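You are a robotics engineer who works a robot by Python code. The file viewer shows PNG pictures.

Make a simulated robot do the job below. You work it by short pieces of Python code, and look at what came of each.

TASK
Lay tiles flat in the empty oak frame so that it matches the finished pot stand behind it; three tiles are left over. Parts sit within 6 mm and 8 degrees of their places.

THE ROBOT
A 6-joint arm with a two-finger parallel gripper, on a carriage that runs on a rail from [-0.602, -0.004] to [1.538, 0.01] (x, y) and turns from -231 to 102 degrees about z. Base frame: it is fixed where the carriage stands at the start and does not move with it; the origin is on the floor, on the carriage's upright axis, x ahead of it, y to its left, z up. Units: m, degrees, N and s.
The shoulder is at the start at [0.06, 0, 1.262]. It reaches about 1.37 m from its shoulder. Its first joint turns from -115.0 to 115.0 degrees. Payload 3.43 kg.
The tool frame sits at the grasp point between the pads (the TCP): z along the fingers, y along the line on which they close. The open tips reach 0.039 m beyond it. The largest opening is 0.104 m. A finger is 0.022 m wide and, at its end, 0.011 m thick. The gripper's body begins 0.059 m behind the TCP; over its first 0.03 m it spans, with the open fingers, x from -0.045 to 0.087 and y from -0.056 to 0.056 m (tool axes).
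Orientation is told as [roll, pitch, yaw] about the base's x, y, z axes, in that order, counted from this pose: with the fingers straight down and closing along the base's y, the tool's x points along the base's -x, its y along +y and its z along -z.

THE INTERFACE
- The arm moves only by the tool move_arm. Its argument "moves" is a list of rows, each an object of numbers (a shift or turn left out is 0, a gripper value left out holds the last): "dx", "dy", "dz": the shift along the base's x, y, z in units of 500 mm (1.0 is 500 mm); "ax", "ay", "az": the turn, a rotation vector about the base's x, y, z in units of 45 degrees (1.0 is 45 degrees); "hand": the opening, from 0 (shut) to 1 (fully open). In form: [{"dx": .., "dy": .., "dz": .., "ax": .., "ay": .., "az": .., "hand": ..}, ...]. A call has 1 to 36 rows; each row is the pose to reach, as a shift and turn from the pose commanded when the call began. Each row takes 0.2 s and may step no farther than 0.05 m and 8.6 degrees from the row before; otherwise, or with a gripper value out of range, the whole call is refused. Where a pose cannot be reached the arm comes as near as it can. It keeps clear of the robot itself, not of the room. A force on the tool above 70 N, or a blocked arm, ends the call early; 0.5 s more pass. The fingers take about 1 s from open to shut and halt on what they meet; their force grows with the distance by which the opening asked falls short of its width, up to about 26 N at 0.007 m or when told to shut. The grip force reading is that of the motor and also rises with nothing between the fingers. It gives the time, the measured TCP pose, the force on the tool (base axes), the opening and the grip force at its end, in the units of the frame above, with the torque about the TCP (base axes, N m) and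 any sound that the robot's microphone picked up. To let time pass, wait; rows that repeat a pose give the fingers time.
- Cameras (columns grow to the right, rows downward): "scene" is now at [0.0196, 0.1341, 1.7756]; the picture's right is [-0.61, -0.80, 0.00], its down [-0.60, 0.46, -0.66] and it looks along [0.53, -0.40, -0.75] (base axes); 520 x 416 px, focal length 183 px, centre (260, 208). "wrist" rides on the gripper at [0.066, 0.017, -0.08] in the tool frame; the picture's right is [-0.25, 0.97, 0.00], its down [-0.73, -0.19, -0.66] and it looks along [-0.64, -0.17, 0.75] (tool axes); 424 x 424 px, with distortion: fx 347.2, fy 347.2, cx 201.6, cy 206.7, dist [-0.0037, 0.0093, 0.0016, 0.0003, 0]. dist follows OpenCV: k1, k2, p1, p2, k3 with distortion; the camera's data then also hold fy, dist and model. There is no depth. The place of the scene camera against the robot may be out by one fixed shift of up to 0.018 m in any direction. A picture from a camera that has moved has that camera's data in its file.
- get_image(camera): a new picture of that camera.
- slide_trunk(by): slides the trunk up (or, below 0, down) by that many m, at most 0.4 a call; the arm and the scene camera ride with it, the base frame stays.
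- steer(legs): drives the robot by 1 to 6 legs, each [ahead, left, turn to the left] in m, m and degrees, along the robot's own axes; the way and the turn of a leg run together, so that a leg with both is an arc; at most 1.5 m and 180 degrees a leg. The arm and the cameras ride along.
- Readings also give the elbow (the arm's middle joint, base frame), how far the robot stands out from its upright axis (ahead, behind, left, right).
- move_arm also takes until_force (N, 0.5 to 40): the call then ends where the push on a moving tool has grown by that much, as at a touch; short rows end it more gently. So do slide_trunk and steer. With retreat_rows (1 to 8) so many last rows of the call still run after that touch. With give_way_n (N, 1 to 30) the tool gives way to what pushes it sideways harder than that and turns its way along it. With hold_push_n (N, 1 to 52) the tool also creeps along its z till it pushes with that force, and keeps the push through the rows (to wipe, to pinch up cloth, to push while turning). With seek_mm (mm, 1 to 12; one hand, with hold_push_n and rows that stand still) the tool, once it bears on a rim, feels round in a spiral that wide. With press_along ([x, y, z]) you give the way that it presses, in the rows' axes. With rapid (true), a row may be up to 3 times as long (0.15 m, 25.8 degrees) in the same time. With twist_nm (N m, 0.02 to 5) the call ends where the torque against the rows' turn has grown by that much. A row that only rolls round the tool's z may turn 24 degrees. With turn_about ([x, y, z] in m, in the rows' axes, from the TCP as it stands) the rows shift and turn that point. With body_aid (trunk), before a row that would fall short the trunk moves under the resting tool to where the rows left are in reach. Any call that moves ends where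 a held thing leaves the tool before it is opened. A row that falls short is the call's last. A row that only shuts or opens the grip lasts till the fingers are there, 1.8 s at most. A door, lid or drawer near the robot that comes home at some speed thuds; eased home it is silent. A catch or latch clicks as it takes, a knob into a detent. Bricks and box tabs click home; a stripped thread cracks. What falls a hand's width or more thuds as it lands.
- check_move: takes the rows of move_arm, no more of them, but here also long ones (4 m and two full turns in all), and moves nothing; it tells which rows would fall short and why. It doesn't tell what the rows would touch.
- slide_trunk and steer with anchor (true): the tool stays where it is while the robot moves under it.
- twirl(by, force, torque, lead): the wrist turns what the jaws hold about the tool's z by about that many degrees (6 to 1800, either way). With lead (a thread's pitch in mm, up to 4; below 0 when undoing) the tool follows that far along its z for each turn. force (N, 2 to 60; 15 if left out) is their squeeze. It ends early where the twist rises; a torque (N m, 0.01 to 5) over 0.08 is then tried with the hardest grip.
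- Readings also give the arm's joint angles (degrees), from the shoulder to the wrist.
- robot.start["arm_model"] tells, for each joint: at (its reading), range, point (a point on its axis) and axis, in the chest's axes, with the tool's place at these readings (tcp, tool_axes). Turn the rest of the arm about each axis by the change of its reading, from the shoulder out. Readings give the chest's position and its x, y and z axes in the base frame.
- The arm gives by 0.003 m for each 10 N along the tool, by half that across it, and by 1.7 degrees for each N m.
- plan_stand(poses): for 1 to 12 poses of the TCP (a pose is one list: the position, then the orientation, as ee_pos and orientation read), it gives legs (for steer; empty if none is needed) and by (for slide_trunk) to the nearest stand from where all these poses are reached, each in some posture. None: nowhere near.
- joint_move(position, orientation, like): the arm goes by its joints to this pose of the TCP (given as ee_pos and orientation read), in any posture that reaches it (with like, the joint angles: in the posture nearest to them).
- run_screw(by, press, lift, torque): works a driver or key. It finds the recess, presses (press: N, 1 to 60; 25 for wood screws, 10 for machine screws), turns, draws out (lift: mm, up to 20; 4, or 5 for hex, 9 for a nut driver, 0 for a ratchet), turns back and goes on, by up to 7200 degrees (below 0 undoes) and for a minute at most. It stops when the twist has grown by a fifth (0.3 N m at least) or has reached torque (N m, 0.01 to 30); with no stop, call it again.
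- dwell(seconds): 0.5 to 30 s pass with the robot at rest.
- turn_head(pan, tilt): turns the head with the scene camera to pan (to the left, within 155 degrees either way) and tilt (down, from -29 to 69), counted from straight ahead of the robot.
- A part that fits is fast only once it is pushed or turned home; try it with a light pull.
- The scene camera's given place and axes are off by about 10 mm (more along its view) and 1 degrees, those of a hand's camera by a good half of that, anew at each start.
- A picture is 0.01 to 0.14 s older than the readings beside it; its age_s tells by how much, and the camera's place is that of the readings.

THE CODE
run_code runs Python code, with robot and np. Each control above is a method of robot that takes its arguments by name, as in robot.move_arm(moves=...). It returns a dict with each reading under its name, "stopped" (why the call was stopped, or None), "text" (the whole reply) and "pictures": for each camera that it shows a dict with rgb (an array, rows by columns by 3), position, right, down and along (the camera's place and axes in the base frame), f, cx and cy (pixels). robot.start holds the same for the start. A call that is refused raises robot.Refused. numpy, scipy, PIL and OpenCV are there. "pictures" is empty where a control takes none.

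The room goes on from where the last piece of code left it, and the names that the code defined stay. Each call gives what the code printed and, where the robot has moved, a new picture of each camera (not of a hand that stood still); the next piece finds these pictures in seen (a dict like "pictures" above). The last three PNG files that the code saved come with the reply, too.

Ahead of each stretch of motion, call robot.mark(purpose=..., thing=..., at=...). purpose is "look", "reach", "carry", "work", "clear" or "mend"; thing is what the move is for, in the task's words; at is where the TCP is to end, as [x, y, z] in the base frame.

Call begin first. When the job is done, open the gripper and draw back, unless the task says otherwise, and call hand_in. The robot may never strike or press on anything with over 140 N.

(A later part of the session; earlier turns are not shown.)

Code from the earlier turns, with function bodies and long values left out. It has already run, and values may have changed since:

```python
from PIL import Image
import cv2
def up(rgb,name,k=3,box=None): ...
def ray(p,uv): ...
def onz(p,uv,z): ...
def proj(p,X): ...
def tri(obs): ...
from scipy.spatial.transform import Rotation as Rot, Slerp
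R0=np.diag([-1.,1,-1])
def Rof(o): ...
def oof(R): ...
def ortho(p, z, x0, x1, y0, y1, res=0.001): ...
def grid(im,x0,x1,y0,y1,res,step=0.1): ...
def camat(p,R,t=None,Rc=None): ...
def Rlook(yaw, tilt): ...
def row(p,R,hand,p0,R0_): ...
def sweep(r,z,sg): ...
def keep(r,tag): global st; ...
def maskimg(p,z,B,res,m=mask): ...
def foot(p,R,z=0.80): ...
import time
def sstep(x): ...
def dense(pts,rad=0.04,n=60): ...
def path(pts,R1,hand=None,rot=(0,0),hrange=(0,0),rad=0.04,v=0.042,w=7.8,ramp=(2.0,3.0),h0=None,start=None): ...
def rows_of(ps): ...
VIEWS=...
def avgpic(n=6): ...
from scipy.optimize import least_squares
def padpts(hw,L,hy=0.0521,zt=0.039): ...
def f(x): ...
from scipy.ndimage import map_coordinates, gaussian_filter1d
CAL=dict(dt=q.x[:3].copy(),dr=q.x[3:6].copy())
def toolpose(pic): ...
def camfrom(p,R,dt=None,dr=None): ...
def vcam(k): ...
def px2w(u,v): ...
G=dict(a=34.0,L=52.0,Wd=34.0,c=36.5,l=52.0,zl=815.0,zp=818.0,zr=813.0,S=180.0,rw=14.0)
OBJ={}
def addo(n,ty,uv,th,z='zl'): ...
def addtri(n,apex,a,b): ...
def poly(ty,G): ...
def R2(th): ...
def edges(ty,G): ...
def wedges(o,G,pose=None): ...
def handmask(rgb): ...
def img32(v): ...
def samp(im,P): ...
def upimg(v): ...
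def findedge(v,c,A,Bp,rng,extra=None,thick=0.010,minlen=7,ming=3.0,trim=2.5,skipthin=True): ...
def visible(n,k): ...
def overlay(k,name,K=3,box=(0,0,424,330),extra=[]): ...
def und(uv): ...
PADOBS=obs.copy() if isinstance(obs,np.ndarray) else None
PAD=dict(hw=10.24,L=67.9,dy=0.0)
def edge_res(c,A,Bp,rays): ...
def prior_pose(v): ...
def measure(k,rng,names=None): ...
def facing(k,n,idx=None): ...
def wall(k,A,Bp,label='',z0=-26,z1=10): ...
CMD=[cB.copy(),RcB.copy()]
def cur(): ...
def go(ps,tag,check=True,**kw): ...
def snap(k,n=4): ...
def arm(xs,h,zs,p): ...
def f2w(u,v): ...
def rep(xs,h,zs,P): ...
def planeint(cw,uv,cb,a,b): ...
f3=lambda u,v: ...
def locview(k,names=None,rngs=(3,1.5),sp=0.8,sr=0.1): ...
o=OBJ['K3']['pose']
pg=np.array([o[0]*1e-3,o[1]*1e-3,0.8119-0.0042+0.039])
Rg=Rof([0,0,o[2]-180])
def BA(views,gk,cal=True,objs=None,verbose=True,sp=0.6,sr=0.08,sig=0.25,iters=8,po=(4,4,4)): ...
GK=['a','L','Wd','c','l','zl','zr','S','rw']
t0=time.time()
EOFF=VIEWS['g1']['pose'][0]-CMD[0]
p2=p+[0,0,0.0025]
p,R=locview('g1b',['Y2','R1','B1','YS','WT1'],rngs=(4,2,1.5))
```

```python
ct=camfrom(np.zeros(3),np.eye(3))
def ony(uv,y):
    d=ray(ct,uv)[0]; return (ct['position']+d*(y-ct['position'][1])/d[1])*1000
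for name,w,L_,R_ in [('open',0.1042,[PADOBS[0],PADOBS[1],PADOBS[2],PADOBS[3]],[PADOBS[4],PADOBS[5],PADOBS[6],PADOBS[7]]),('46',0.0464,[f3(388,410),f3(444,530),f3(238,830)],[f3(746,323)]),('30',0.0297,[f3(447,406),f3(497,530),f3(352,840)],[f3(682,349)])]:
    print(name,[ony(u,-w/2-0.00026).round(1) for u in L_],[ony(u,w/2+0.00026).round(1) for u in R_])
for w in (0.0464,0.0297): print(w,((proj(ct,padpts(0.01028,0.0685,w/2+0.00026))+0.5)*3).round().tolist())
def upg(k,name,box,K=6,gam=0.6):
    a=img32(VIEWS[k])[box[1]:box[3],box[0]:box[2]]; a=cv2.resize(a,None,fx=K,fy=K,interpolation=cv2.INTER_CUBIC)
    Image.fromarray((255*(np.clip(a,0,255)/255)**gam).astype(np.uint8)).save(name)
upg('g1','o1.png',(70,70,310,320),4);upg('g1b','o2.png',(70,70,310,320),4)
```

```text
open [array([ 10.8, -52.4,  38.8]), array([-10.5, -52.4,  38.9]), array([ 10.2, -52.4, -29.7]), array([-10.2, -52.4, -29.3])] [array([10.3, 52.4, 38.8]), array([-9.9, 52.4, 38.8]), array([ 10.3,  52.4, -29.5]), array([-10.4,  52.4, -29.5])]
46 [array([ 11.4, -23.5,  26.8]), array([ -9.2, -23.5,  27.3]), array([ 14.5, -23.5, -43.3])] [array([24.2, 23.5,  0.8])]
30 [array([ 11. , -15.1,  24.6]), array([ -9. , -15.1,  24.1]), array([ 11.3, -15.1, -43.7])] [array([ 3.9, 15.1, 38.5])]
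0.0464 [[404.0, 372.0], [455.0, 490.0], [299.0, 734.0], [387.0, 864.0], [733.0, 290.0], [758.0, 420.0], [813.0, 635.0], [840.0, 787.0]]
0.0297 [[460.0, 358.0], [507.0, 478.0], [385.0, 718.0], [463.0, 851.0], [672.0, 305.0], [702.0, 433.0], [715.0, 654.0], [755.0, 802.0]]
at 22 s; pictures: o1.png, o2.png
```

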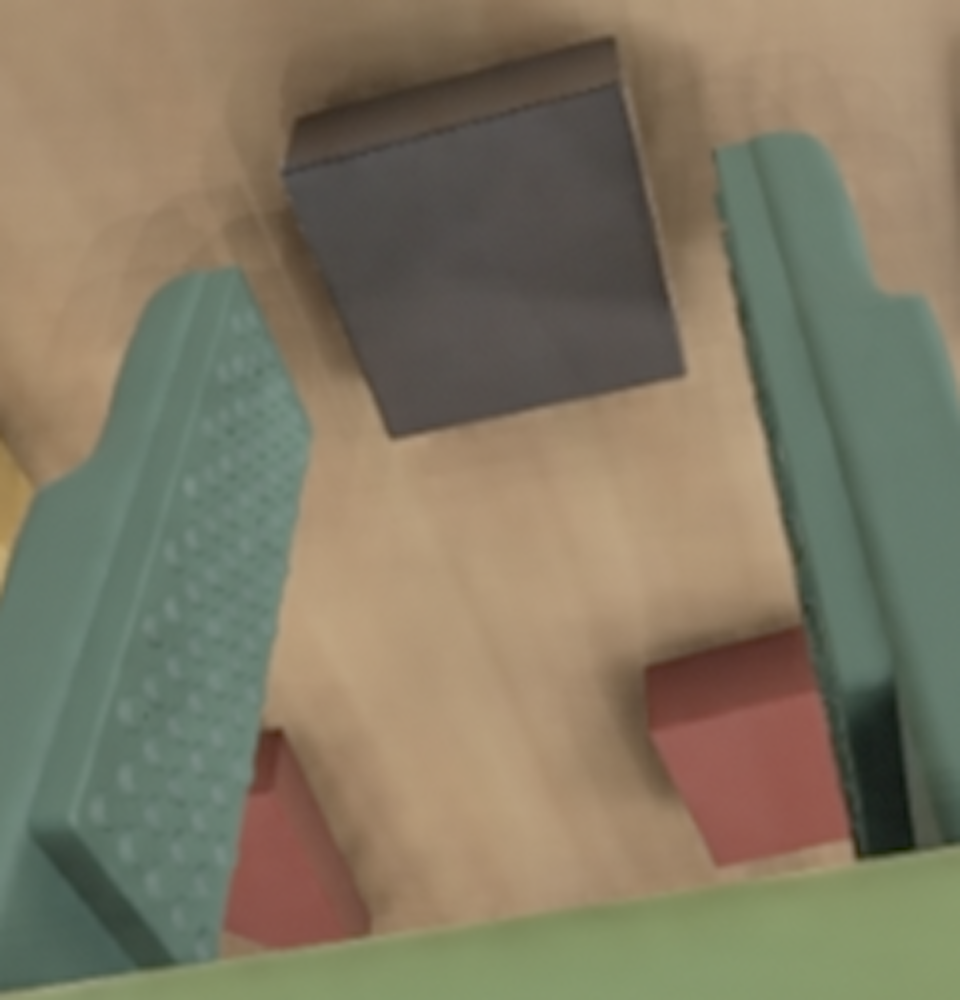

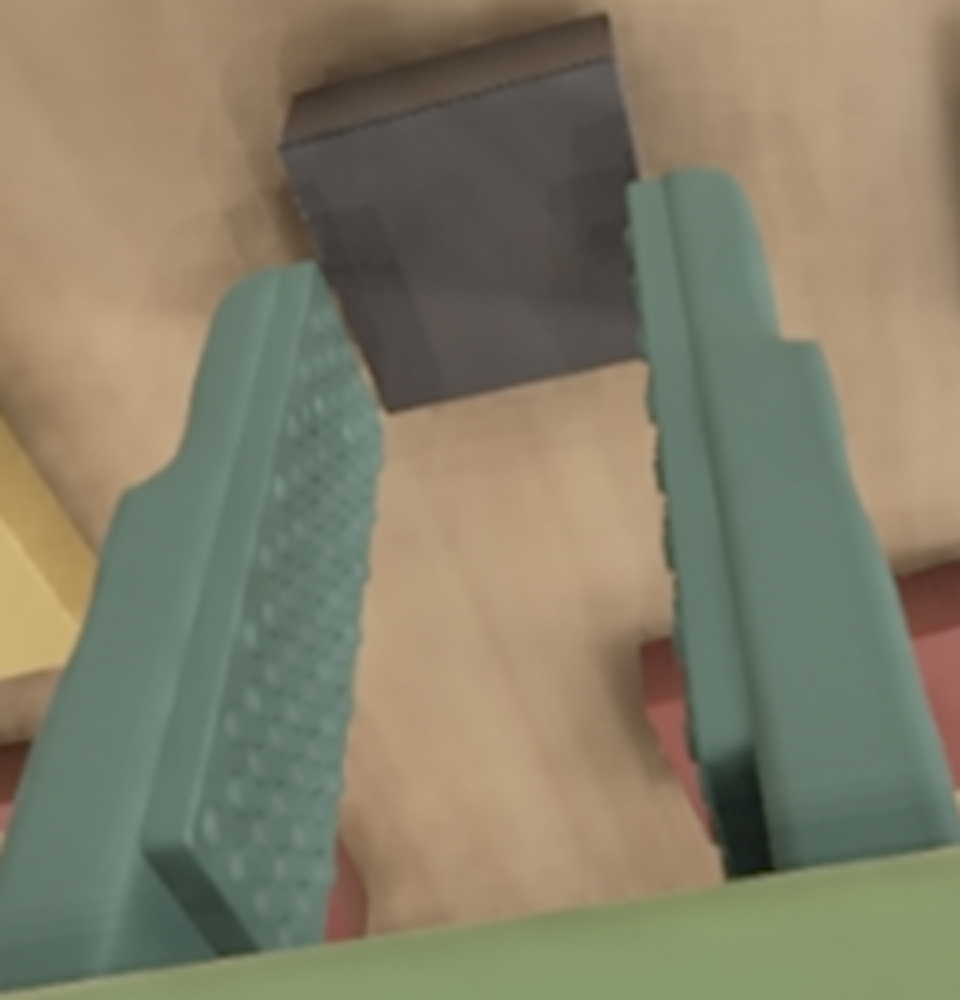

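```python
f4=lambda u,v:(70+u/4-.5,70+v/4-.5)
for w,pts in [(0.0464,{0:f4(238,267),1:f4(312,428),2:f4(76,833),4:f4(714,150),6:f4(842,690)}),(0.0297,{0:f4(315,262),1:f4(383,425),2:f4(188,848),4:f4(630,183),6:f4(700,758)})]:
    def f(x): 
        P=padpts(PAD['hw']*1e-3,PAD['L']*1e-3,(w/2+x[1]*1e-3),x[0]*1e-3)+[x[2]*1e-3,x[3]*1e-3,0]
        return np.concatenate([proj(ct,P[i])[0]-u for i,u in pts.items()])
    q=least_squares(f,[25,0,0,0]); print(w,q.x.round(2),q.fun.round(1))
    q=least_squares(lambda x:f(np.r_[x,0,0]),[25,0]); print(w,q.x.round(2),q.fun.round(1))
```

```text
0.0464 [27.7   0.59  0.53  0.18] [ 0.3  0.   0.2  0.1 -0.5 -0.9 -0.1  0.1  0.2  0.6]
0.0464 [28.26  0.78] [ 0.2  0.7  0.   0.5 -0.3 -1.2 -0.   0.8  0.1  0.4]
0.0297 [24.38  0.53  1.    0.25] [-0.1 -0.4  0.1  0.5 -0.  -0.2 -0.6  0.2  0.4  0. ]
0.0297 [25.35  0.75] [-0.1  0.8 -0.   1.2  0.6 -0.8 -0.3  1.4  0.6 -0.5]
at 22 s; pictures: none, as the robot has not moved
```

```python
PADV=[(0.1042,{i:PADOBS[i] for i in range(8)}),(0.0464,{0:f4(238,267),1:f4(312,428),2:f4(76,833),4:f4(714,150),6:f4(842,690)}),(0.0297,{0:f4(315,262),1:f4(383,425),2:f4(188,848),4:f4(630,183),6:f4(700,758)})]
PAD['k']=19.2
import inspect
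def padres(cc,pd):
    c=camfrom(np.zeros(3),np.eye(3),cc[:3],cc[3:]); out=[]
    for w,pts in PADV:
        P=proj(c,padpts(pd[0]*1e-3,pd[1]*1e-3,w/2+pd[2]*1e-3,0.039-pd[3]/100*(0.1042-w)))
        out+=[(P[i]-u)/0.7 for i,u in pts.items()]
    return np.r_[np.concatenate(out),(pd[2]-0.3)/0.5]
def BA(views,gk,cal=True,objs=None,verbose=True,sp=0.6,sr=0.08,sig=0.25,iters=8,po=(4,4,4)):
    alln=sorted({o[0] for k in views for o in VIEWS[k]['obs']})
    names=alln if objs is None else [n for n in objs if n in alln]
    x0=[];ix={}
    def add(key,val): ix[key]=np.arange(len(x0),len(x0)+len(val)); x0.extend(val)
    if cal: add('cal',np.r_[CAL['dt'],CAL['dr']]); add('pad',[PAD['hw'],PAD['L'],PAD['dy'],PAD['k']])
    for g_ in gk: add('G'+g_,[G[g_]])
    ng=len(x0)
    for n in names: add('o'+n,OBJ[n]['pose'])
    for k in views: add('v'+k,VIEWS[k].get('corr',np.zeros(6)))
    x0=np.array(x0,float); pre={}
    for k in views:
        ob=VIEWS[k]['obs']; pre[k]=(prior_pose(VIEWS[k]),und([o[2] for o in ob]) if ob else np.zeros((0,3)),np.array([o[3] for o in ob]))
    vs=[k for k in views if VIEWS[k]['obs']]
    W=np.concatenate([pre[k][2] for k in vs])/sig
    rowv=np.concatenate([[ix['v'+k][0]]*len(VIEWS[k]['obs']) for k in vs]); rowo=np.array([ix['o'+o[0]][0] if o[0] in names else -1 for k in vs for o in VIEWS[k]['obs']])
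    def unpack(x):
        Gx=dict(G); Gx.update({g_:x[ix['G'+g_]][0] for g_ in gk})
        return Gx,(x[ix['cal']] if cal else np.r_[CAL['dt'],CAL['dr']])
    def vpose(k,x):
        (p,R),_,_=pre[k]; d=x[ix['v'+k]]; return p+d[:3]*1e-3,Rot.from_rotvec(np.radians(d[3:])).as_matrix()@R
    def f(x):
        Gx,cc=unpack(x); E={n:wedges(OBJ[n],Gx,x[ix['o'+n]] if n in names else None) for n in alln}; out=[]
        for k in vs:
            ob=VIEWS[k]['obs']; c=camfrom(*vpose(k,x),cc[:3],cc[3:])
            out.append(edge_res(c,np.array([E[o[0]][o[1]][0] for o in ob]),np.array([E[o[0]][o[1]][1] for o in ob]),pre[k][1]))
        return np.concatenate(out)
    fp=lambda x:padres(x[ix['cal']],x[ix['pad']])
    pw=np.zeros(len(x0)); pm=x0.copy()
    for g_ in gk: pw[ix['G'+g_]]=1/5
    for n in names:
        pr=OBJ[n].get('prior'); pw[ix['o'+n]]=1/np.array(pr[1] if pr else po,float)
        if pr: pm[ix['o'+n]]=pr[0]
    for k in views: pw[ix['v'+k]]=1/np.array(VIEWS[k].get('sig',[sp]*3+[sr]*3)); pm[ix['v'+k]]=0
    x=x0.copy(); e=1e-3
    for it in range(iters):
        r=f(x); J=np.zeros((len(r),len(x)))
        for j in range(ng): xx=x.copy(); xx[j]+=e; J[:,j]=(f(xx)-r)/e
        for j in range(6):
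            xx=x.copy(); xx[[ix['v'+k][j] for k in views]]+=e; J[np.arange(len(r)),rowv+j]=(f(xx)-r)/e
        if names:
          for j in range(3):
            xx=x.copy(); xx[[ix['o'+n][j] for n in names]]+=e; m=rowo>=0; J[np.where(m)[0],rowo[m]+j]=((f(xx)-r)/e)[m]
        sc=2.0*max(1,4-1.5*it); w=W/np.sqrt(1+(r*W/sc)**2)
        H=(J*w[:,None]).T@(J*w[:,None])+np.diag(pw**2); g_=J.T@(w*w*r)+pw**2*(x-pm)
        if cal:
            rp=fp(x); Jp=np.zeros((len(rp),len(x)))
            for j in range(10): xx=x.copy(); xx[j]+=e; Jp[:,j]=(fp(xx)-rp)/e
            H+=Jp.T@Jp; g_+=Jp.T@rp
        x-=np.linalg.solve(H,g_)
    Gx,cc=unpack(x); G.update(Gx); r=f(x); sd=np.sqrt(np.diag(np.linalg.inv(H)))
    if cal: CAL['dt'],CAL['dr']=cc[:3].copy(),cc[3:].copy(); PAD['hw'],PAD['L'],PAD['dy'],PAD['k']=x[ix['pad']]
    for n in names: OBJ[n]['pose']=x[ix['o'+n]].copy(); OBJ[n]['sd']=sd[ix['o'+n]]
    for k in views:
        VIEWS[k]['corr']=x[ix['v'+k]].copy(); VIEWS[k]['pose']=vpose(k,x); VIEWS[k]['res']=r[rowv==ix['v'+k][0]]; VIEWS[k]['sd']=sd[ix['v'+k]]
    if verbose:
        if cal: print('cal',cc.round(2),'+-',sd[ix['cal']].round(2),'pad',x[ix['pad']].round(2),'padrms %.2f'%(fp(x).std()*0.7))
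        if gk: print(' '.join('%s %.2f(%.2f)'%(g_,G[g_],sd[ix['G'+g_]][0]) for g_ in gk))
        for k in (vs if verbose is True else verbose): print(k,len(VIEWS[k]['res']),'mad px %.2f'%np.median(np.abs(VIEWS[k]['res'])),'corr',VIEWS[k]['corr'].round(2))
def prior_pose(v):
    p,R=toolpose(v['pic']); Re=Rof(v['o'])
    return (p+v['p'])/2, Rot.from_rotvec(0.35*Rot.from_matrix(Re@R.T).as_rotvec()).as_matrix()@R
for k in VIEWS: measure(k,1.5)
BA(list(VIEWS),GK,sp=0.45,sr=0.07)
def tipz(w): return 0.039-PAD['k']/100*(0.1042-w)
print(tipz(0.034),VIEWS['g1b']['pose'][0],OBJ['K3']['pose'])
for k in ('g1','g1b'): print(k,((VIEWS[k]['pose'][0]-VIEWS[k]['cmd'][0])*1000).round(2))
```

```text
cal [  6.38   4.48 -15.84  -0.28  -0.5    0.17] +- [0.25 0.13 0.39 0.04 0.05 0.06] pad [10.41 69.65  0.91 18.74] padrms 0.53
a 34.10(0.08) L 52.46(0.10) Wd 34.63(0.07) c 36.35(0.08) l 52.00(0.16) zl 813.20(0.48) zr 817.27(0.69) S 184.49(0.38) rw 13.55(0.17)
W0 65 mad px 0.10 corr [ 0.1  -0.21 -0.1  -0.02  0.01 -0.01]
W1 69 mad px 0.13 corr [-0.43  0.05 -0.15  0.01  0.12 -0.02]
A 68 mad px 0.08 corr [ 0.42 -0.4   0.06 -0.05 -0.05  0.05]
B 68 mad px 0.08 corr [ 0.55  0.06  0.32 -0.05  0.03  0.  ]
B2 69 mad px 0.07 corr [ 0.2  -0.2   0.14 -0.06  0.03  0.03]
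g1 49 mad px 0.11 corr [-0.65  0.25 -0.23  0.03 -0.04 -0.02]
g1b 52 mad px 0.07 corr [-0.38  0.44 -0.06  0.01  0.01  0.  ]
0.025846386865804045 [ 0.51850053 -0.46921794  0.84718916] [ 520.34342399 -468.84395326   -1.20901531]
g1 [ 0.2  -0.07 -2.96]
g1b [-0.99 -0.33 -2.01]
at 22 s; pictures: none, as the robot has not moved
```

```python
EOFF=np.array([0.0,-0.2,-2.8])*1e-3
o=OBJ['K3']['pose']; DEPTH=4.3
pg=np.array([o[0]*1e-3,o[1]*1e-3,(G['zl']-DEPTH)*1e-3+tipz(0.034)]); p,R=cur()
robot.mark(purpose='mend',thing='black square tile',at=pg.tolist())
ho=0.044/0.104; hc=0.030/0.104
r=go([(p,R,ho),(p+(pg-p)*[1,1,0.3],R,ho),(p+(pg-p)*[1,1,0.8],R,ho),(pg,R,ho),(pg,R,hc),(pg,R,hc)],'K3 grip')
snap('g1c'); p,R=locview('g1c',['Y2','R1','B1','YS','WT1'],rngs=(4,2,1.5)); print(p,(p-CMD[0])*1000,oof(R))
overlay('g1c','o1.png')
```

```text
K3 grip rows 6 t 24.4 p [0.5175, -0.4691, 0.8365] o [-0.2, -0.3, 178.8] err mm [-2.8 -0.3  1.8] [0.2 0.3 0.2] F [0.1, 0.3, -0.7] T [0.01, 0.0, -0.02] w 0.0349 g 15.0 J [1.8, 57.9, 0.0, 99.9, 0.0, 22.4, 149.1] stop None
    ['mean force: [-0.1, 0.06, -0.07]', "joints allow a turn about the tool's z of: [20.0, -320.0]"]
view g1c cam tool [ 0.5178 -0.4708  0.8366] [ -0.06  -0.2  178.79] cam-cmd [-2.5 -2.2 -0.9] ee-cmd [-2.8 -0.5 -1. ]
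g1c 32 mad px 0.08 corr [ 0.7   0.98 -0.97  0.05 -0.09  0.05]
[ 0.51834783 -0.46898457  0.83560716] [-1.99559501 -0.34061811 -1.93424989] [ -0.15779958  -0.14656974 178.84415141]
at 24 s; pictures: scene, wrist, o1.png
```

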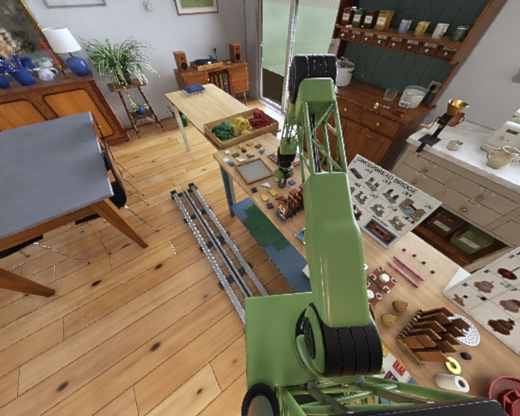

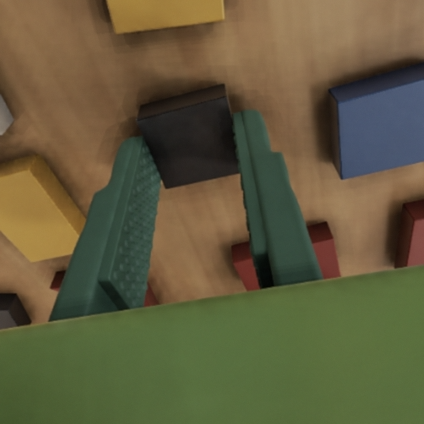

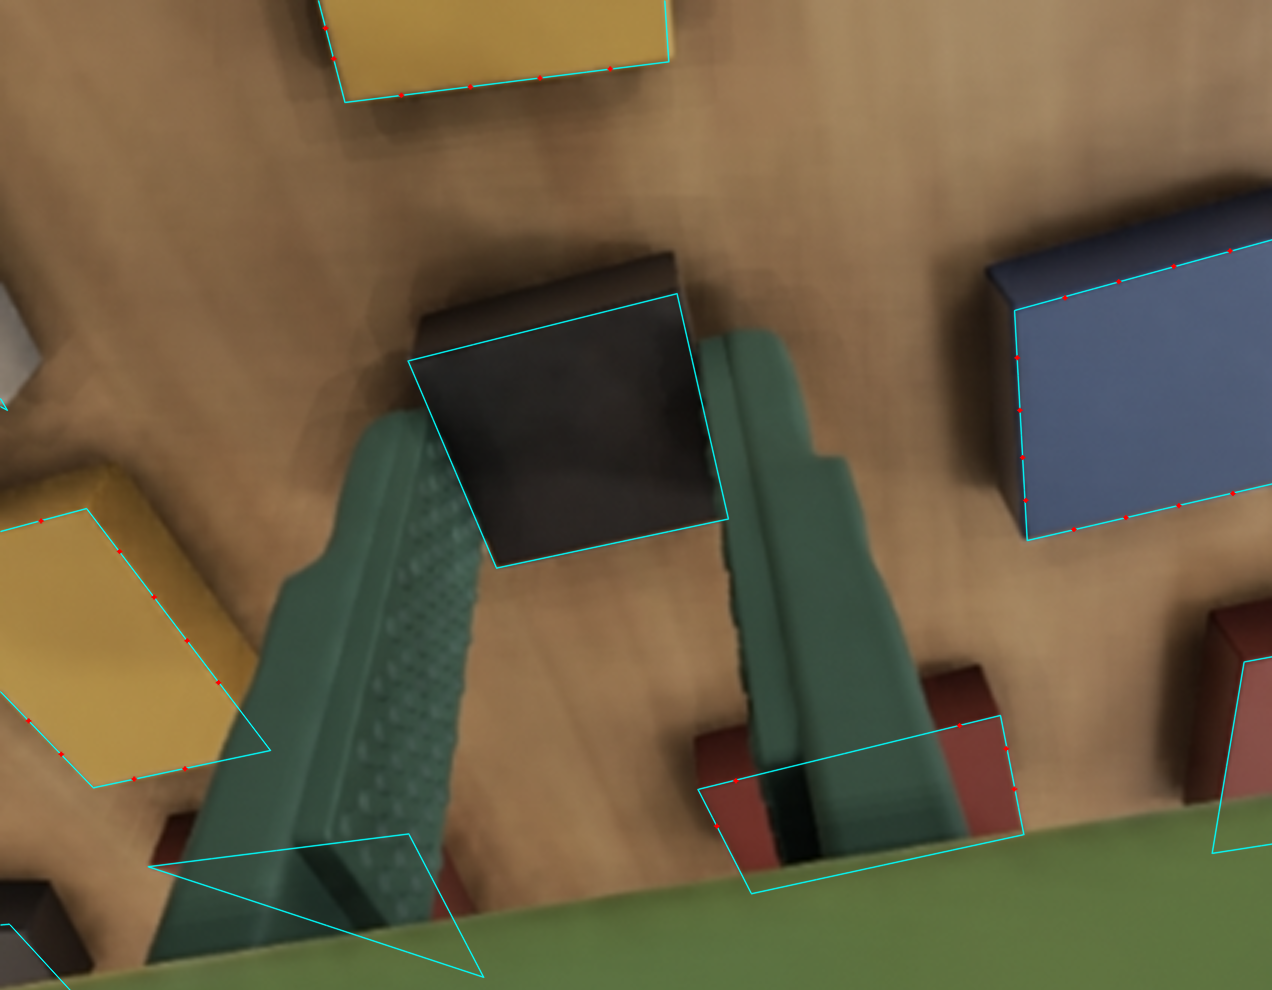

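```python
r=keep(robot.dwell(seconds=1.0),'dwell'); print(r['text'])
snap('g1d'); p,R=locview('g1d',['Y2','R1','B1','YS','WT1'],rngs=(4,2,1.5)); print(p,(p-CMD[0])*1000,oof(R))
a=img32(VIEWS['g1c']).mean(2)[:260];b=img32(VIEWS['g1d']).mean(2)[:260]
print(cv2.phaseCorrelate(a[40:200,320:],b[40:200,320:]))
def fithand(k,ty,init=None,rngs=(4,2.5,1.5),show=None,zprior=None):
    """pose of the held tile in the tool frame: x,y (mm), theta, z of its top (mm), tilt about y, tilt about x"""
    v=VIEWS[k]; c=camfrom(np.zeros(3),np.eye(3)); c['upv']=np.array([0,0,-1.]); w=v['w']
    x=np.array(init,float); x0=x.copy()
    def E(x):
        Rm=Rot.from_euler('zyx',[x[2],x[4],x[5]],degrees=True).as_matrix()
        return [[(Rm@(R0@np.r_[q,0])+[x[0],x[1],x[3]])*1e-3 for q in e] for e in edges(ty,G)]
    for rng in rngs:
        ob=[(i,uv,wt) for i,(A,Bp) in enumerate(E(x)) for uv,wt in findedge(v,c,A,Bp,rng,thick=0.012,ming=1.5,skipthin=False)]
        rays=und([o[1] for o in ob]); wt=np.array([max(o[2],0.5) for o in ob])
        def f(x):
            e=E(x); r=edge_res(c,np.array([e[o[0]][0] for o in ob]),np.array([e[o[0]][1] for o in ob]),rays)*wt/0.25
            return np.r_[np.sign(r)*np.sqrt(4*np.log1p(r*r/4)),(x-x0)/np.array([4,0.25,2,zprior or 0.6,0.7,0.5])]
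        q=least_squares(f,x); x=q.x
    sd=np.sqrt(np.diag(np.linalg.inv(q.jac.T@q.jac)))
    print('in hand',x.round(2),'+-',sd.round(2),'n',len(ob),'edges',sorted({o[0] for o in ob}),'mad %.2f'%np.median(np.abs(q.fun[:len(ob)]*0.25/wt)))
    v['hand']=(ty,x,E(x),ob); return x
def showhand(k,name,box=(90,40,300,230),K=5,gam=0.65,others=True):
    v=VIEWS[k]; ty,x,E,ob=v['hand']; c=camfrom(np.zeros(3),np.eye(3))
    a=cv2.resize(img32(v),None,fx=K,fy=K,interpolation=cv2.INTER_CUBIC); im=(255*(np.clip(a,0,255)/255)**gam).astype(np.uint8)
    L=lambda P,col:cv2.polylines(im,[(((P+0.5)*K-0.5)*16).astype(np.int32)],False,col,1,cv2.LINE_AA,4)
    for A,Bp in E: L(proj(c,[A,Bp]),(255,0,255))
    for i,uv,w in ob: cv2.circle(im,tuple((((uv+0.5)*K-0.5)*16).astype(int)),40,(255,0,0),-1,cv2.LINE_AA,4)
    if others:
        cw=vcam(k)
        for n,o in OBJ.items():
            if visible(n,k):
                for A,Bp in wedges(o,G):
                    if min((A-cw['position'])@cw['along'],(Bp-cw['position'])@cw['along'])>0.04:
                        P=proj(cw,A+np.outer(np.linspace(0,1,6),Bp-A))
                        if np.abs(P).max()<1500: L(P,(0,255,255))
        for n,i,uv,w in v.get('obs',[]): cv2.circle(im,tuple((((uv+0.5)*K-0.5)*16).astype(int)),32,(0,0,255),-1,cv2.LINE_AA,4)
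    Image.fromarray(im[box[1]*K:box[3]*K,box[0]*K:box[2]*K]).save(name)
OBJ['K3']['views']={'W0','W1','A','B','B2','g1','g1b'}
x=fithand('g1d','sq',[2,0,0,22.4,0,0]); showhand('g1d','o1.png'); print('depth',tipz(VIEWS['g1d']['w'])*1000-x[3])
```

```text
t: 25.4
ee_pos: [0.5175, -0.4691, 0.8365]
orientation: [-0.2, -0.3, 178.8]
wrist_force: [0.5, -0.2, -0.4]
mean force: [0.1, 0.06, -0.08]
wrist_torque: [-0.01, -0.02, 0.0]
gripper_width: 0.0349
grip_force: 15.2
joint angles: [1.8, 57.9, 0.0, 99.9, 0.0, 22.4, 149.1]
elbow: [0.335, -0.3554, 1.4611]
trunk travel left (down, up): [-0.747, 0.243]
robot x, y, heading: [-0.2368, 0.0006, -30.3]
stands out: [1.791, 0.584, 1.134, 0.421]
chest position: [-0.2334, -0.0019, 1.1321]
chest axes: [[0.8642, -0.5031, 0.0], [0.5031, 0.8642, 0.0], [0.0, 0.0, 1.0]]
head pan, tilt: [-5.0, 52.0]
view g1d cam tool [ 0.5178 -0.4708  0.8366] [ -0.06  -0.2  178.79] cam-cmd [-2.5 -2.2 -0.9] ee-cmd [-2.8 -0.5 -1. ]
g1d 32 mad px 0.07 corr [ 0.69  0.97 -0.95  0.05 -0.09  0.05]
[ 0.51833917 -0.46898979  0.83561759] [-2.00425426 -0.34584157 -1.92382403] [ -0.16390899  -0.14560746 178.84440977]
((0.004817187015383695, 0.028095305741814514), 0.9817796295439756)
in hand [ 2.64  0.26 -0.25 21.99 -0.78  0.06] +- [0.28 0.12 0.42 0.5  0.45 0.47] n 9 edges [0, 1, 3] mad 0.09
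depth 4.027630754958249
at 25 s; pictures: scene, wrist, o1.png
```

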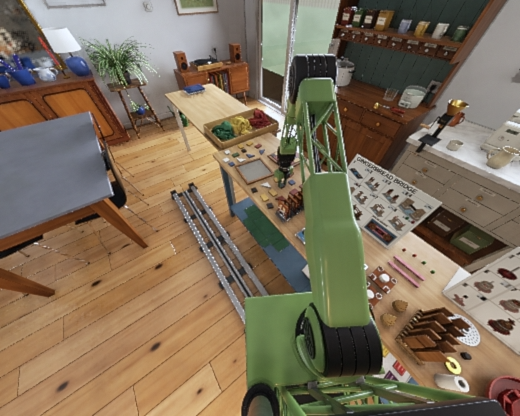

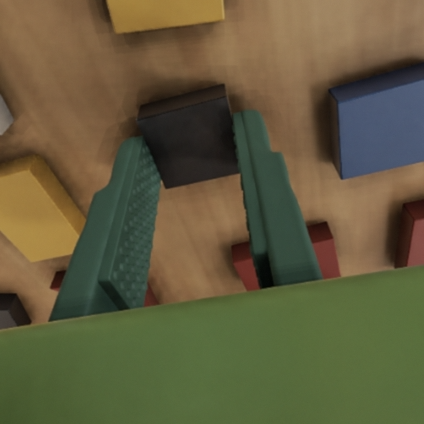

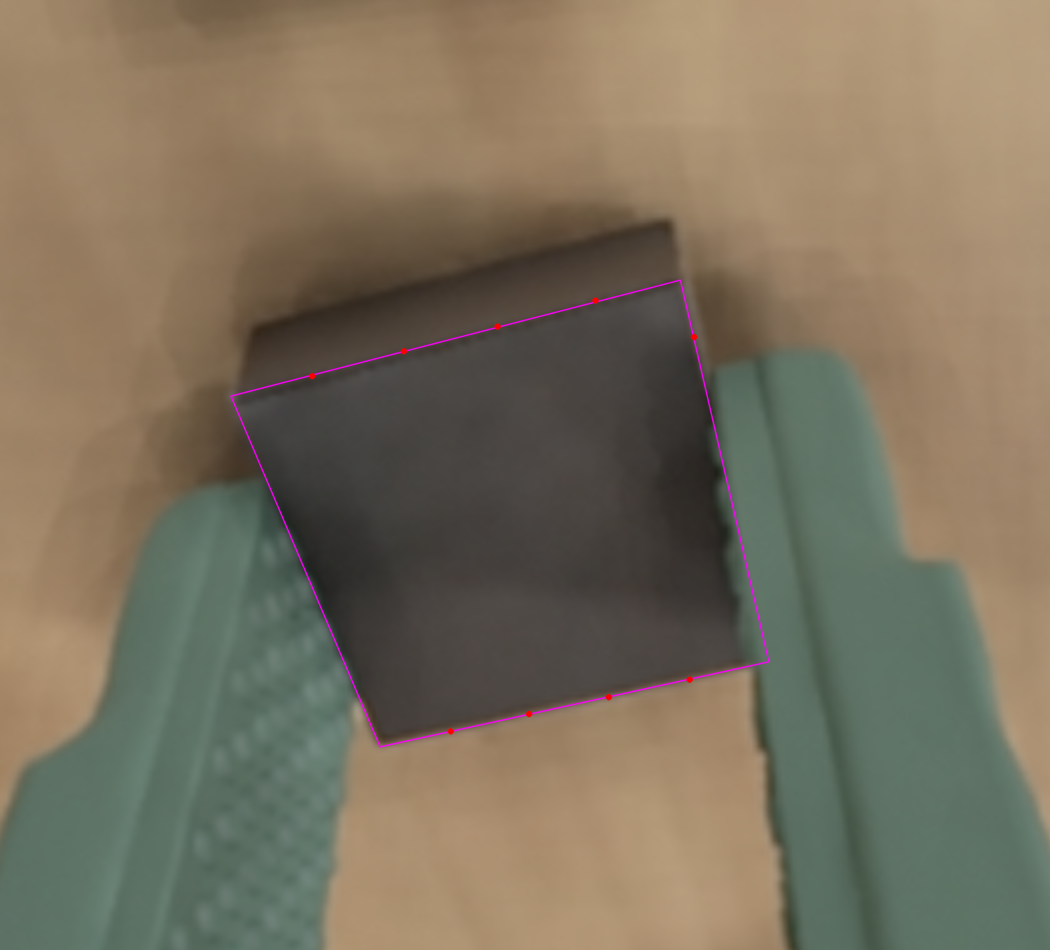

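```python
CMD[1]=VIEWS['g1d']['pose'][1].copy(); EOFF=np.array([-1.2,-0.3,-2.2])*1e-3
CO,RE=73.05,27.35
SLOT={'K--':(-CO,-CO,0),'K-+':(-CO,CO,0),'K+-':(CO,-CO,0),'K++':(CO,CO,0),
 'topR':(-RE,-CO,0),'topY':(RE,-CO,0),'botR':(RE,CO,0),'botY':(-RE,CO,0),
 'leftR':(CO,-RE,90),'leftY':(CO,RE,90),'rightY':(-CO,-RE,90),'rightR':(-CO,RE,90)}
def slotpose(sl):
    fr=OBJ['FR']['pose']; u,v,t=SLOT[sl]; return np.r_[R2(fr[2])@[u,v]+fr[:2],fr[2]+t]
def toolfor(target,hx,yaw_near,ztop,sym):
    yaw=target[2]+hx[2]; yaw+=sym*np.round((yaw_near-yaw)/sym); R=Rof([0,0,yaw])
    return (np.r_[target[:2],ztop]-R@np.array([hx[0],hx[1],hx[3]]))*1e-3,R
HX=x.copy()
ph,Rh=toolfor(slotpose('K--'),HX,-187,G['zr']+4+12,90); print(slotpose('K--'),ph,oof(Rh))
robot.mark(purpose='carry',thing='black square tile to the far right corner of the frame',at=(ph-[0,0,0.011]).tolist())
p,R=cur(); ZT=0.885
r=go(path([[p[0],p[1],ZT],[ph[0],ph[1],ZT],ph],Rh,rot=(0.02,0.02),rad=0.03,v=0.035),'K3 carry')
snap('h1'); 
HX=fithand('h1','sq',HX)
def heldmask(k):
    v=VIEWS[k]; ty,x,E,ob=v['hand']; c=camfrom(np.zeros(3),np.eye(3))
    P=np.array([e[0] for e in E]); P=np.r_[P,P+[0,0,0.012]]
    m=np.zeros((424,424),np.uint8); cv2.fillConvexPoly(m,cv2.convexHull(proj(c,P).round().astype(np.int32)),1)
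    v['extra']=cv2.dilate(m,np.ones((9,9),np.uint8))
heldmask('h1'); p,R=locview('h1',rngs=(5,3,1.5)); print(p,(p-CMD[0])*1000,oof(R))
overlay('h1','o1.png')
```

```text
[ 667.93922317 -470.8655447    -6.84957796] [ 0.665347   -0.47028463  0.85525247] [  0.           0.         172.90072975]
K3 carry rows 9 t 27.5 p [0.6685, -0.4703, 0.8561] o [0.2, -0.1, 172.7] err mm [ 3.2 -0.   0.8] [-0.2  0.1 -0.2] F [-0.1, 0.1, 0.1] T [0.02, -0.02, 0.02] w 0.0349 g 15.4 J [-2.9, 62.9, 0.0, 79.1, -0.2, 38.1, 160.3] stop None
    ["joints allow a turn about the tool's z of: [10.0, -330.0]"]
view h1 cam tool [ 0.6666 -0.4704  0.8577] [  0.16  -0.08 172.55] cam-cmd [ 0.1 -0.4  0.3] ee-cmd [ 2.  -0.3 -1.4]
in hand [ 2.76  0.17 -0.5  21.9  -0.63 -0.03] +- [0.24 0.17 0.45 0.42 0.4  0.49] n 9 edges [1, 2, 3] mad 0.07
h1 24 mad px 0.17 corr [-0.23 -0.35 -0.47 -0.    0.05 -0.04]
[ 0.66733739 -0.47069209  0.85645602] [ 0.79038859 -0.70746007 -0.99645005] [  0.18116546  -0.13139567 172.56182622]
at 28 s; pictures: scene, wrist, o1.png
```

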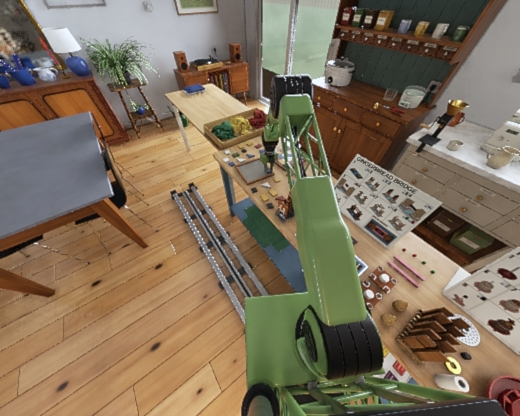

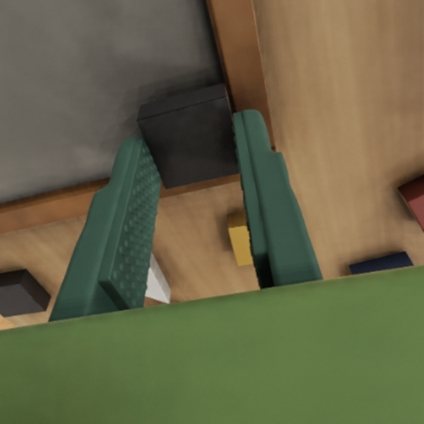

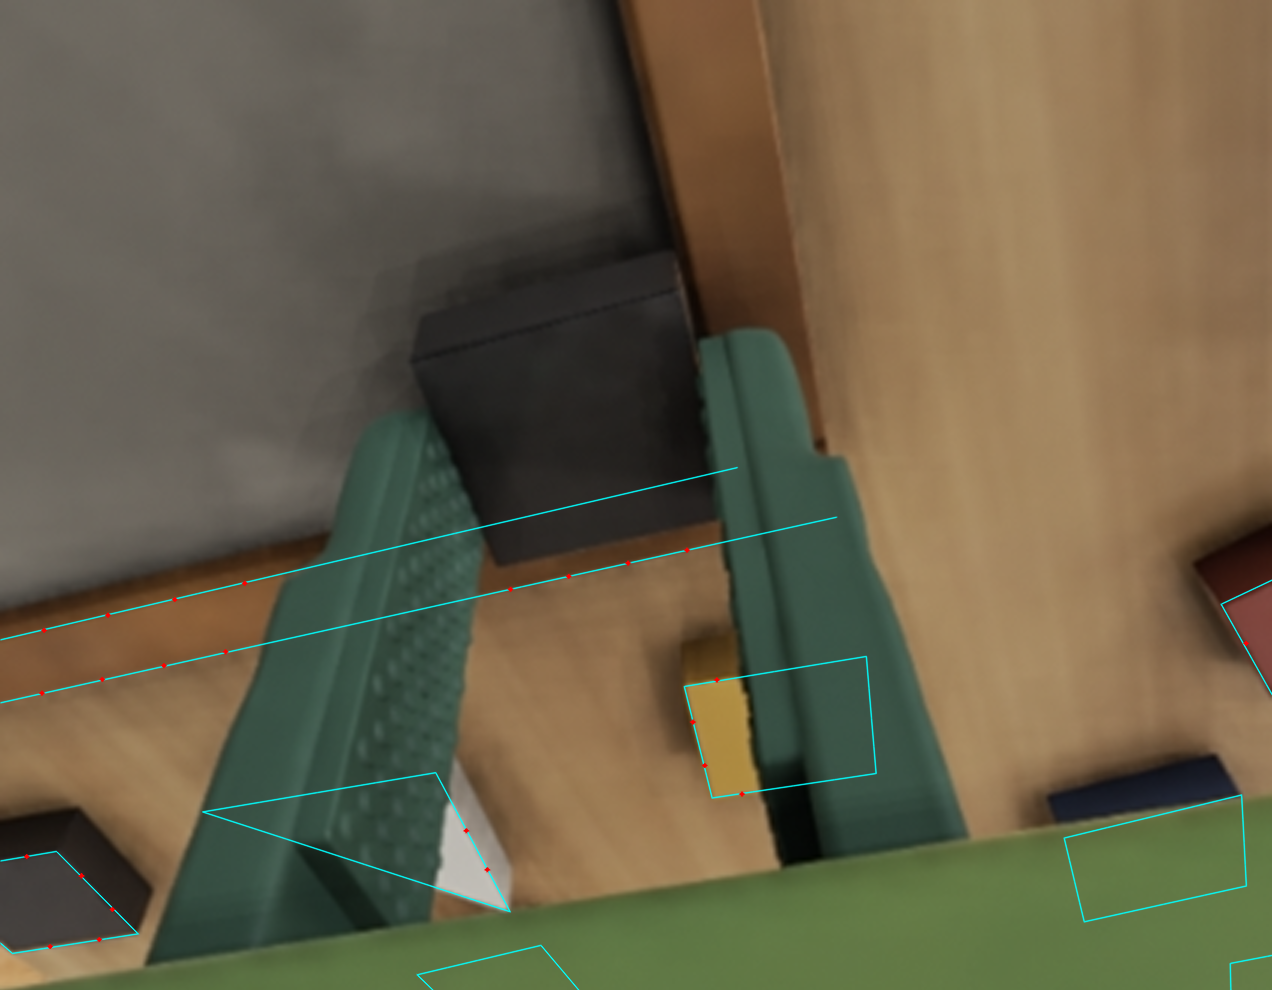

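```python
def clipedge(c,A,Bp):
    ts=np.linspace(0,1,400); X=A+np.outer(ts,Bp-A)-c['position']
    z=X@c['along']; u=X@c['right']/np.maximum(z,1e-6); v=X@c['down']/np.maximum(z,1e-6)
    ok=np.where((z>0.03)&(np.abs(u)<0.72)&(np.abs(v)<0.72))[0]
    if len(ok)<4: return None
    return A+ts[ok[0]]*(Bp-A),A+ts[ok[-1]]*(Bp-A)
def findedge(v,c,A,Bp,rng,extra=None,thick=0.010,minlen=7,ming=2.5,trim=3.5,skipthin=True,rin=None,rout=None):
    U=upimg(v); cl=clipedge(c,A,Bp)
    if cl is None: return []
    A,Bp=cl; a,b=proj(c,[A,Bp]); Ln=np.linalg.norm(b-a)
    if Ln<10: return []
    upv=c.get('upv',np.array([0,0,1.])); d=(Bp-A)/np.linalg.norm(Bp-A); nw=np.cross(d,upv)
    za,zb=(A-c['position'])@c['along'],(Bp-c['position'])@c['along']; sx=np.linspace(0,1,int(Ln)); ts=sx*za/(sx*za+(1-sx)*zb)
    X=A+np.outer(ts,Bp-A); P=proj(c,X); t=(b-a)/Ln; n=np.array([t[1],-t[0]]); M=X[len(X)//2]
    if (proj(c,M+nw*0.001)[0]-proj(c,M)[0])@n<0: n=-n
    sides=(proj(c,X-upv*thick)-P)@n
    ok=(np.linalg.norm(P-a,axis=1)>trim)&(np.linalg.norm(P-b,axis=1)>trim)&(P.min(1)>rng+2)&(P.max(1)<421-rng)
    if skipthin: ok&=~((sides>0.3)&(sides<3.0))
    Pi=np.clip(P.round().astype(int),0,423); ok&=v['mask'][Pi[:,1],Pi[:,0]]==0
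    if extra is not None: ok&=extra[Pi[:,1],Pi[:,0]]==0
    idx=np.where(ok)[0]
    if len(idx)<minlen: return []
    runs=np.split(idx,np.where(np.diff(idx)>1)[0]+1); out=[]
    for run in runs:
        if len(run)<minlen: continue
        for ch in np.array_split(run,max(1,min(4,len(run)//12))):
            side=sides[ch].mean(); hi=rng if side<=0.3 or not skipthin else min(rng,side*0.5)
            off=np.arange(-rng-1.5,hi+1.51,0.125)
            Q=P[ch][:,None,:]+off[None,:,None]*n
            pr=samp(U,(Q+0.5)*4-0.5).mean(0)
            g=gaussian_filter1d(pr,3.0,axis=0,order=1)/0.125
            y=g@np.array([0.3,0.59,0.11]); gm=np.sqrt(y**2+0.15*((g-y[:,None])**2).sum(1))
            sel=np.where((off>=-rng)&(off<=hi))[0]; i=sel[np.argmax(gm[sel])]
            if i in (sel[0],sel[-1]) or gm[i]<ming: continue
            dd=0.5*(gm[i-1]-gm[i+1])/(gm[i-1]-2*gm[i]+gm[i+1])
            out.append((P[ch].mean(0)+n*(off[i]+dd*0.125),min(1.0,gm[i]/10)))
    return out
def overlay(k,name,K=3,box=(0,0,424,330),extra=[],gam=0.75):
    v=VIEWS[k]; c=vcam(k); a=cv2.resize(img32(v),None,fx=K,fy=K,interpolation=cv2.INTER_CUBIC); im=(255*(np.clip(a,0,255)/255)**gam).astype(np.uint8)
    E=[(c,e,(0,255,255)) for n,o in OBJ.items() if visible(n,k) for e in wedges(o,G)]+[(c,e,(255,255,0)) for e in extra]
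    pts=[o[2] for o in v.get('obs',[])]
    if 'hand' in v: E+=[(camfrom(np.zeros(3),np.eye(3)),e,(255,0,255)) for e in v['hand'][2]]; pts+=[o[1] for o in v['hand'][3]]
    for cc,(A,Bp),col in E:
        cl=clipedge(cc,A,Bp)
        if cl is None: continue
        P=(proj(cc,cl[0]+np.outer(np.linspace(0,1,5),cl[1]-cl[0]))+0.5)*K-0.5
        cv2.polylines(im,[(P*16).astype(np.int32)],False,col,1,cv2.LINE_AA,4)
    for uv in pts: cv2.circle(im,tuple((((uv+0.5)*K-0.5)*16).astype(int)),32,(255,0,0),-1,cv2.LINE_AA,4)
    Image.fromarray(im[box[1]*K:box[3]*K,box[0]*K:box[2]*K]).save(name)
del VIEWS['g1c']; heldmask('g1d')
for rng in (3,1.5):
    for k in VIEWS: measure(k,rng if k in('h1','g1d') else 1.5)
    BA(list(VIEWS),GK,sp=0.45,sr=0.07,verbose=rng==1.5)
print(OBJ['FR']['pose'],OBJ['FR']['sd'])
overlay('h1','o1.png')
E=wedges(OBJ['FR'],G); ims=[]
for i in (4,5,6,7):
    cl=clipedge(vcam('h1'),*E[i])
    if cl is not None: ims.append(wall('h1',*cl,str(i),z0=-14,z1=6))
Image.fromarray(np.hstack(ims)).resize((300*len(ims),400)).save('o2.png')
def heldworld(k):
    v=VIEWS[k]; p,R=v['pose']; x=v['hand'][1]
    c=p*1000+R@np.array([x[0],x[1],x[3]]); Rm=R@Rot.from_euler('zyx',[x[2],x[4],x[5]],degrees=True).as_matrix()@R0
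    return c,np.degrees(np.arctan2(Rm[1,0],Rm[0,0])),Rm[:2,2]*57.3
HX=fithand('h1','sq',HX); print(heldworld('h1'),slotpose('K--'),(VIEWS['h1']['pose'][0]-CMD[0])*1000)
```

```text
cal [  6.46   4.49 -15.91  -0.27  -0.51   0.16] +- [0.24 0.12 0.38 0.04 0.05 0.06] pad [10.42 69.68  0.94 18.74] padrms 0.53
a 34.09(0.07) L 52.44(0.09) Wd 34.61(0.07) c 36.35(0.07) l 51.97(0.15) zl 813.53(0.43) zr 817.89(0.51) S 184.56(0.28) rw 13.39(0.07)
W0 56 mad px 0.13 corr [ 0.07 -0.23 -0.06 -0.03  0.01 -0.01]
W1 60 mad px 0.13 corr [-0.39  0.   -0.15 -0.01  0.11 -0.01]
A 69 mad px 0.13 corr [ 0.5  -0.37  0.23 -0.07 -0.02  0.06]
B 70 mad px 0.08 corr [ 0.53 -0.05  0.5  -0.07  0.04 -0.01]
B2 73 mad px 0.06 corr [ 0.19 -0.32  0.33 -0.08  0.04  0.02]
g1 53 mad px 0.07 corr [-0.7   0.14 -0.    0.01 -0.04 -0.02]
g1b 57 mad px 0.07 corr [-0.44  0.31  0.16 -0.01  0.01 -0.  ]
g1d 35 mad px 0.09 corr [ 0.65  0.84 -0.73  0.04 -0.06  0.03]
h1 33 mad px 0.09 corr [-0.41 -0.34 -0.28  0.01 -0.01  0.  ]
[ 749.1778228  -407.00644718   -6.77952732] [0.30014491 0.30888286 0.08320306]
in hand [ 2.72  0.1  -0.12 21.86 -0.41 -0.02] +- [0.24 0.17 0.47 0.42 0.41 0.49] n 9 edges [1, 2, 3] mad 0.14
(array([ 669.80293032, -471.18774346,  834.78111529]), np.float64(172.72018895581127), array([0.50117222, 0.12169381])) [ 668.01511546 -470.92217244   -6.77952732] [ 0.60255599 -0.6992451  -0.81208361]
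at 28 s; pictures: o1.png, o2.png
```

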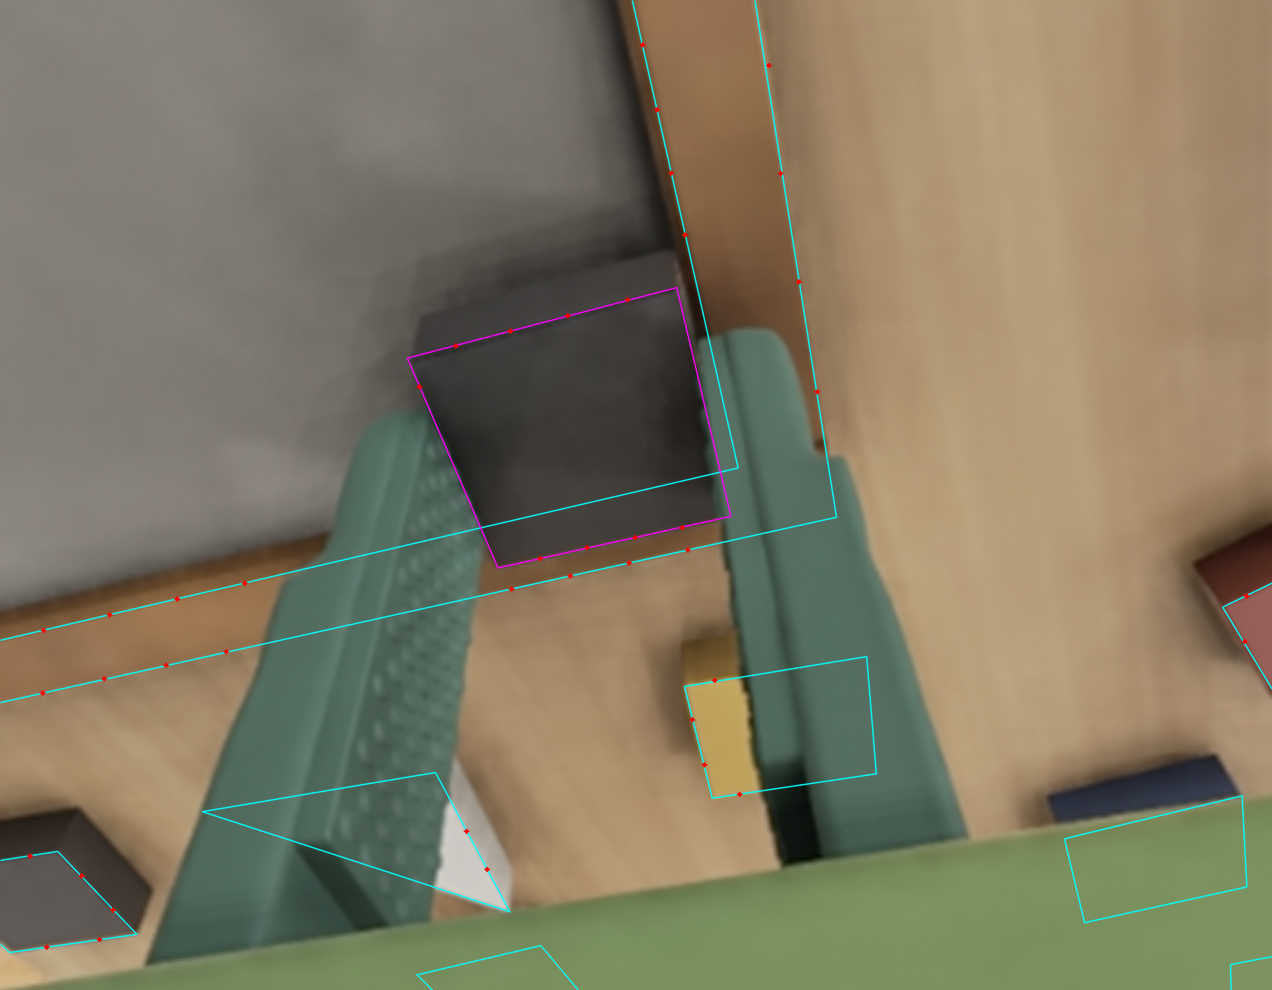

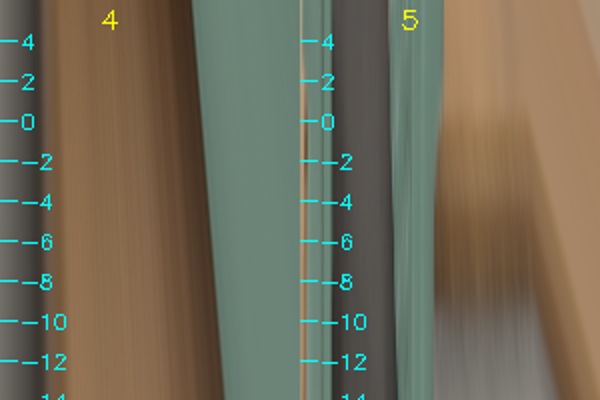

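```python
def fw(u,v,z):
    fr=OBJ['FR']['pose']; u,v,z=np.broadcast_arrays(u,v,z); c,s_=np.cos(np.radians(fr[2])),np.sin(np.radians(fr[2]))
    return np.stack([fr[0]+c*u-s_*v,fr[1]+s_*u+c*v,z],-1)*1e-3
def forth(k,u0,u1,v0,v1,z,res=0.1,gam=0.6):
    # picture right = -u, down = +v
    U_,V_=np.meshgrid(np.arange(u1,u0,-res),np.arange(v0,v1,res)); X=fw(U_,V_,z); c=vcam(k)
    uv=((proj(c,X.reshape(-1,3))+0.5)*4-0.5).astype(np.float32).reshape(*U_.shape,2)
    im=cv2.remap(upimg(VIEWS[k]),uv[...,0],uv[...,1],cv2.INTER_LINEAR)
    im[((X-c['position'])@c['along'])<0.02]=0
    return (255*(np.clip(im,0,255)/255)**gam).astype(np.uint8)
c=vcam('h1'); fr=OBJ['FR']['pose']; print('camera in frame axes',R2(-fr[2])@(c['position'][:2]*1000-fr[:2]),c['position'][2]*1000-G['zr'])
vs=np.arange(-96,-86,0.25); us=np.linspace(-45,-20,40)
pr=np.array([samp(upimg(VIEWS['h1']),(proj(c,fw(us,v,G['zr']))+0.5)*4-0.5).mean(0) for v in vs])
for v,q_ in zip(vs,pr): print(v,q_.round(0),round(q_[0]/q_[2],2))
upg('h1','o1.png',(185,0,265,120),9,0.5); upg('h1','o2.png',(0,160,125,245),9,0.5)
```

```text
camera in frame axes [ -1.590901   -94.91514367] 134.62813943280253
-96.0 [123.  86.  54.] 2.26
-95.75 [123.  86.  54.] 2.27
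-95.5 [123.  85.  54.] 2.27
-95.25 [123.  85.  54.] 2.27
-95.0 [122.  85.  54.] 2.28
-94.75 [122.  84.  53.] 2.28
-94.5 [121.  84.  53.] 2.29
-94.25 [119.  82.  52.] 2.31
-94.0 [117.  81.  50.] 2.32
-93.75 [115.  79.  49.] 2.34
-93.5 [113.  77.  48.] 2.36
-93.25 [110.  75.  46.] 2.37
-93.0 [105.  72.  44.] 2.39
-92.75 [98. 66. 40.] 2.44
-92.5 [89. 59. 35.] 2.53
-92.25 [77. 51. 29.] 2.67
-92.0 [67. 43. 24.] 2.82
-91.75 [60. 39. 22.] 2.72
-91.5 [57. 38. 24.] 2.41
-91.25 [54. 38. 26.] 2.11
-91.0 [50. 36. 27.] 1.88
-90.75 [41. 31. 23.] 1.76
-90.5 [31. 24. 19.] 1.64
-90.25 [26. 21. 18.] 1.45
-90.0 [25. 22. 19.] 1.29
-89.75 [27. 25. 22.] 1.22
-89.5 [30. 28. 25.] 1.2
-89.25 [34. 31. 28.] 1.19
-89.0 [38. 36. 32.] 1.19
-88.75 [42. 40. 36.] 1.18
-88.5 [46. 44. 39.] 1.18
-88.25 [50. 47. 43.] 1.17
-88.0 [54. 51. 46.] 1.17
-87.75 [57. 54. 49.] 1.17
-87.5 [60. 56. 51.] 1.16
-87.25 [63. 59. 54.] 1.16
-87.0 [66. 62. 57.] 1.16
-86.75 [68. 64. 59.] 1.16
-86.5 [70. 66. 60.] 1.16
-86.25 [71. 67. 61.] 1.16
at 28 s; pictures: o1.png, o2.png
```

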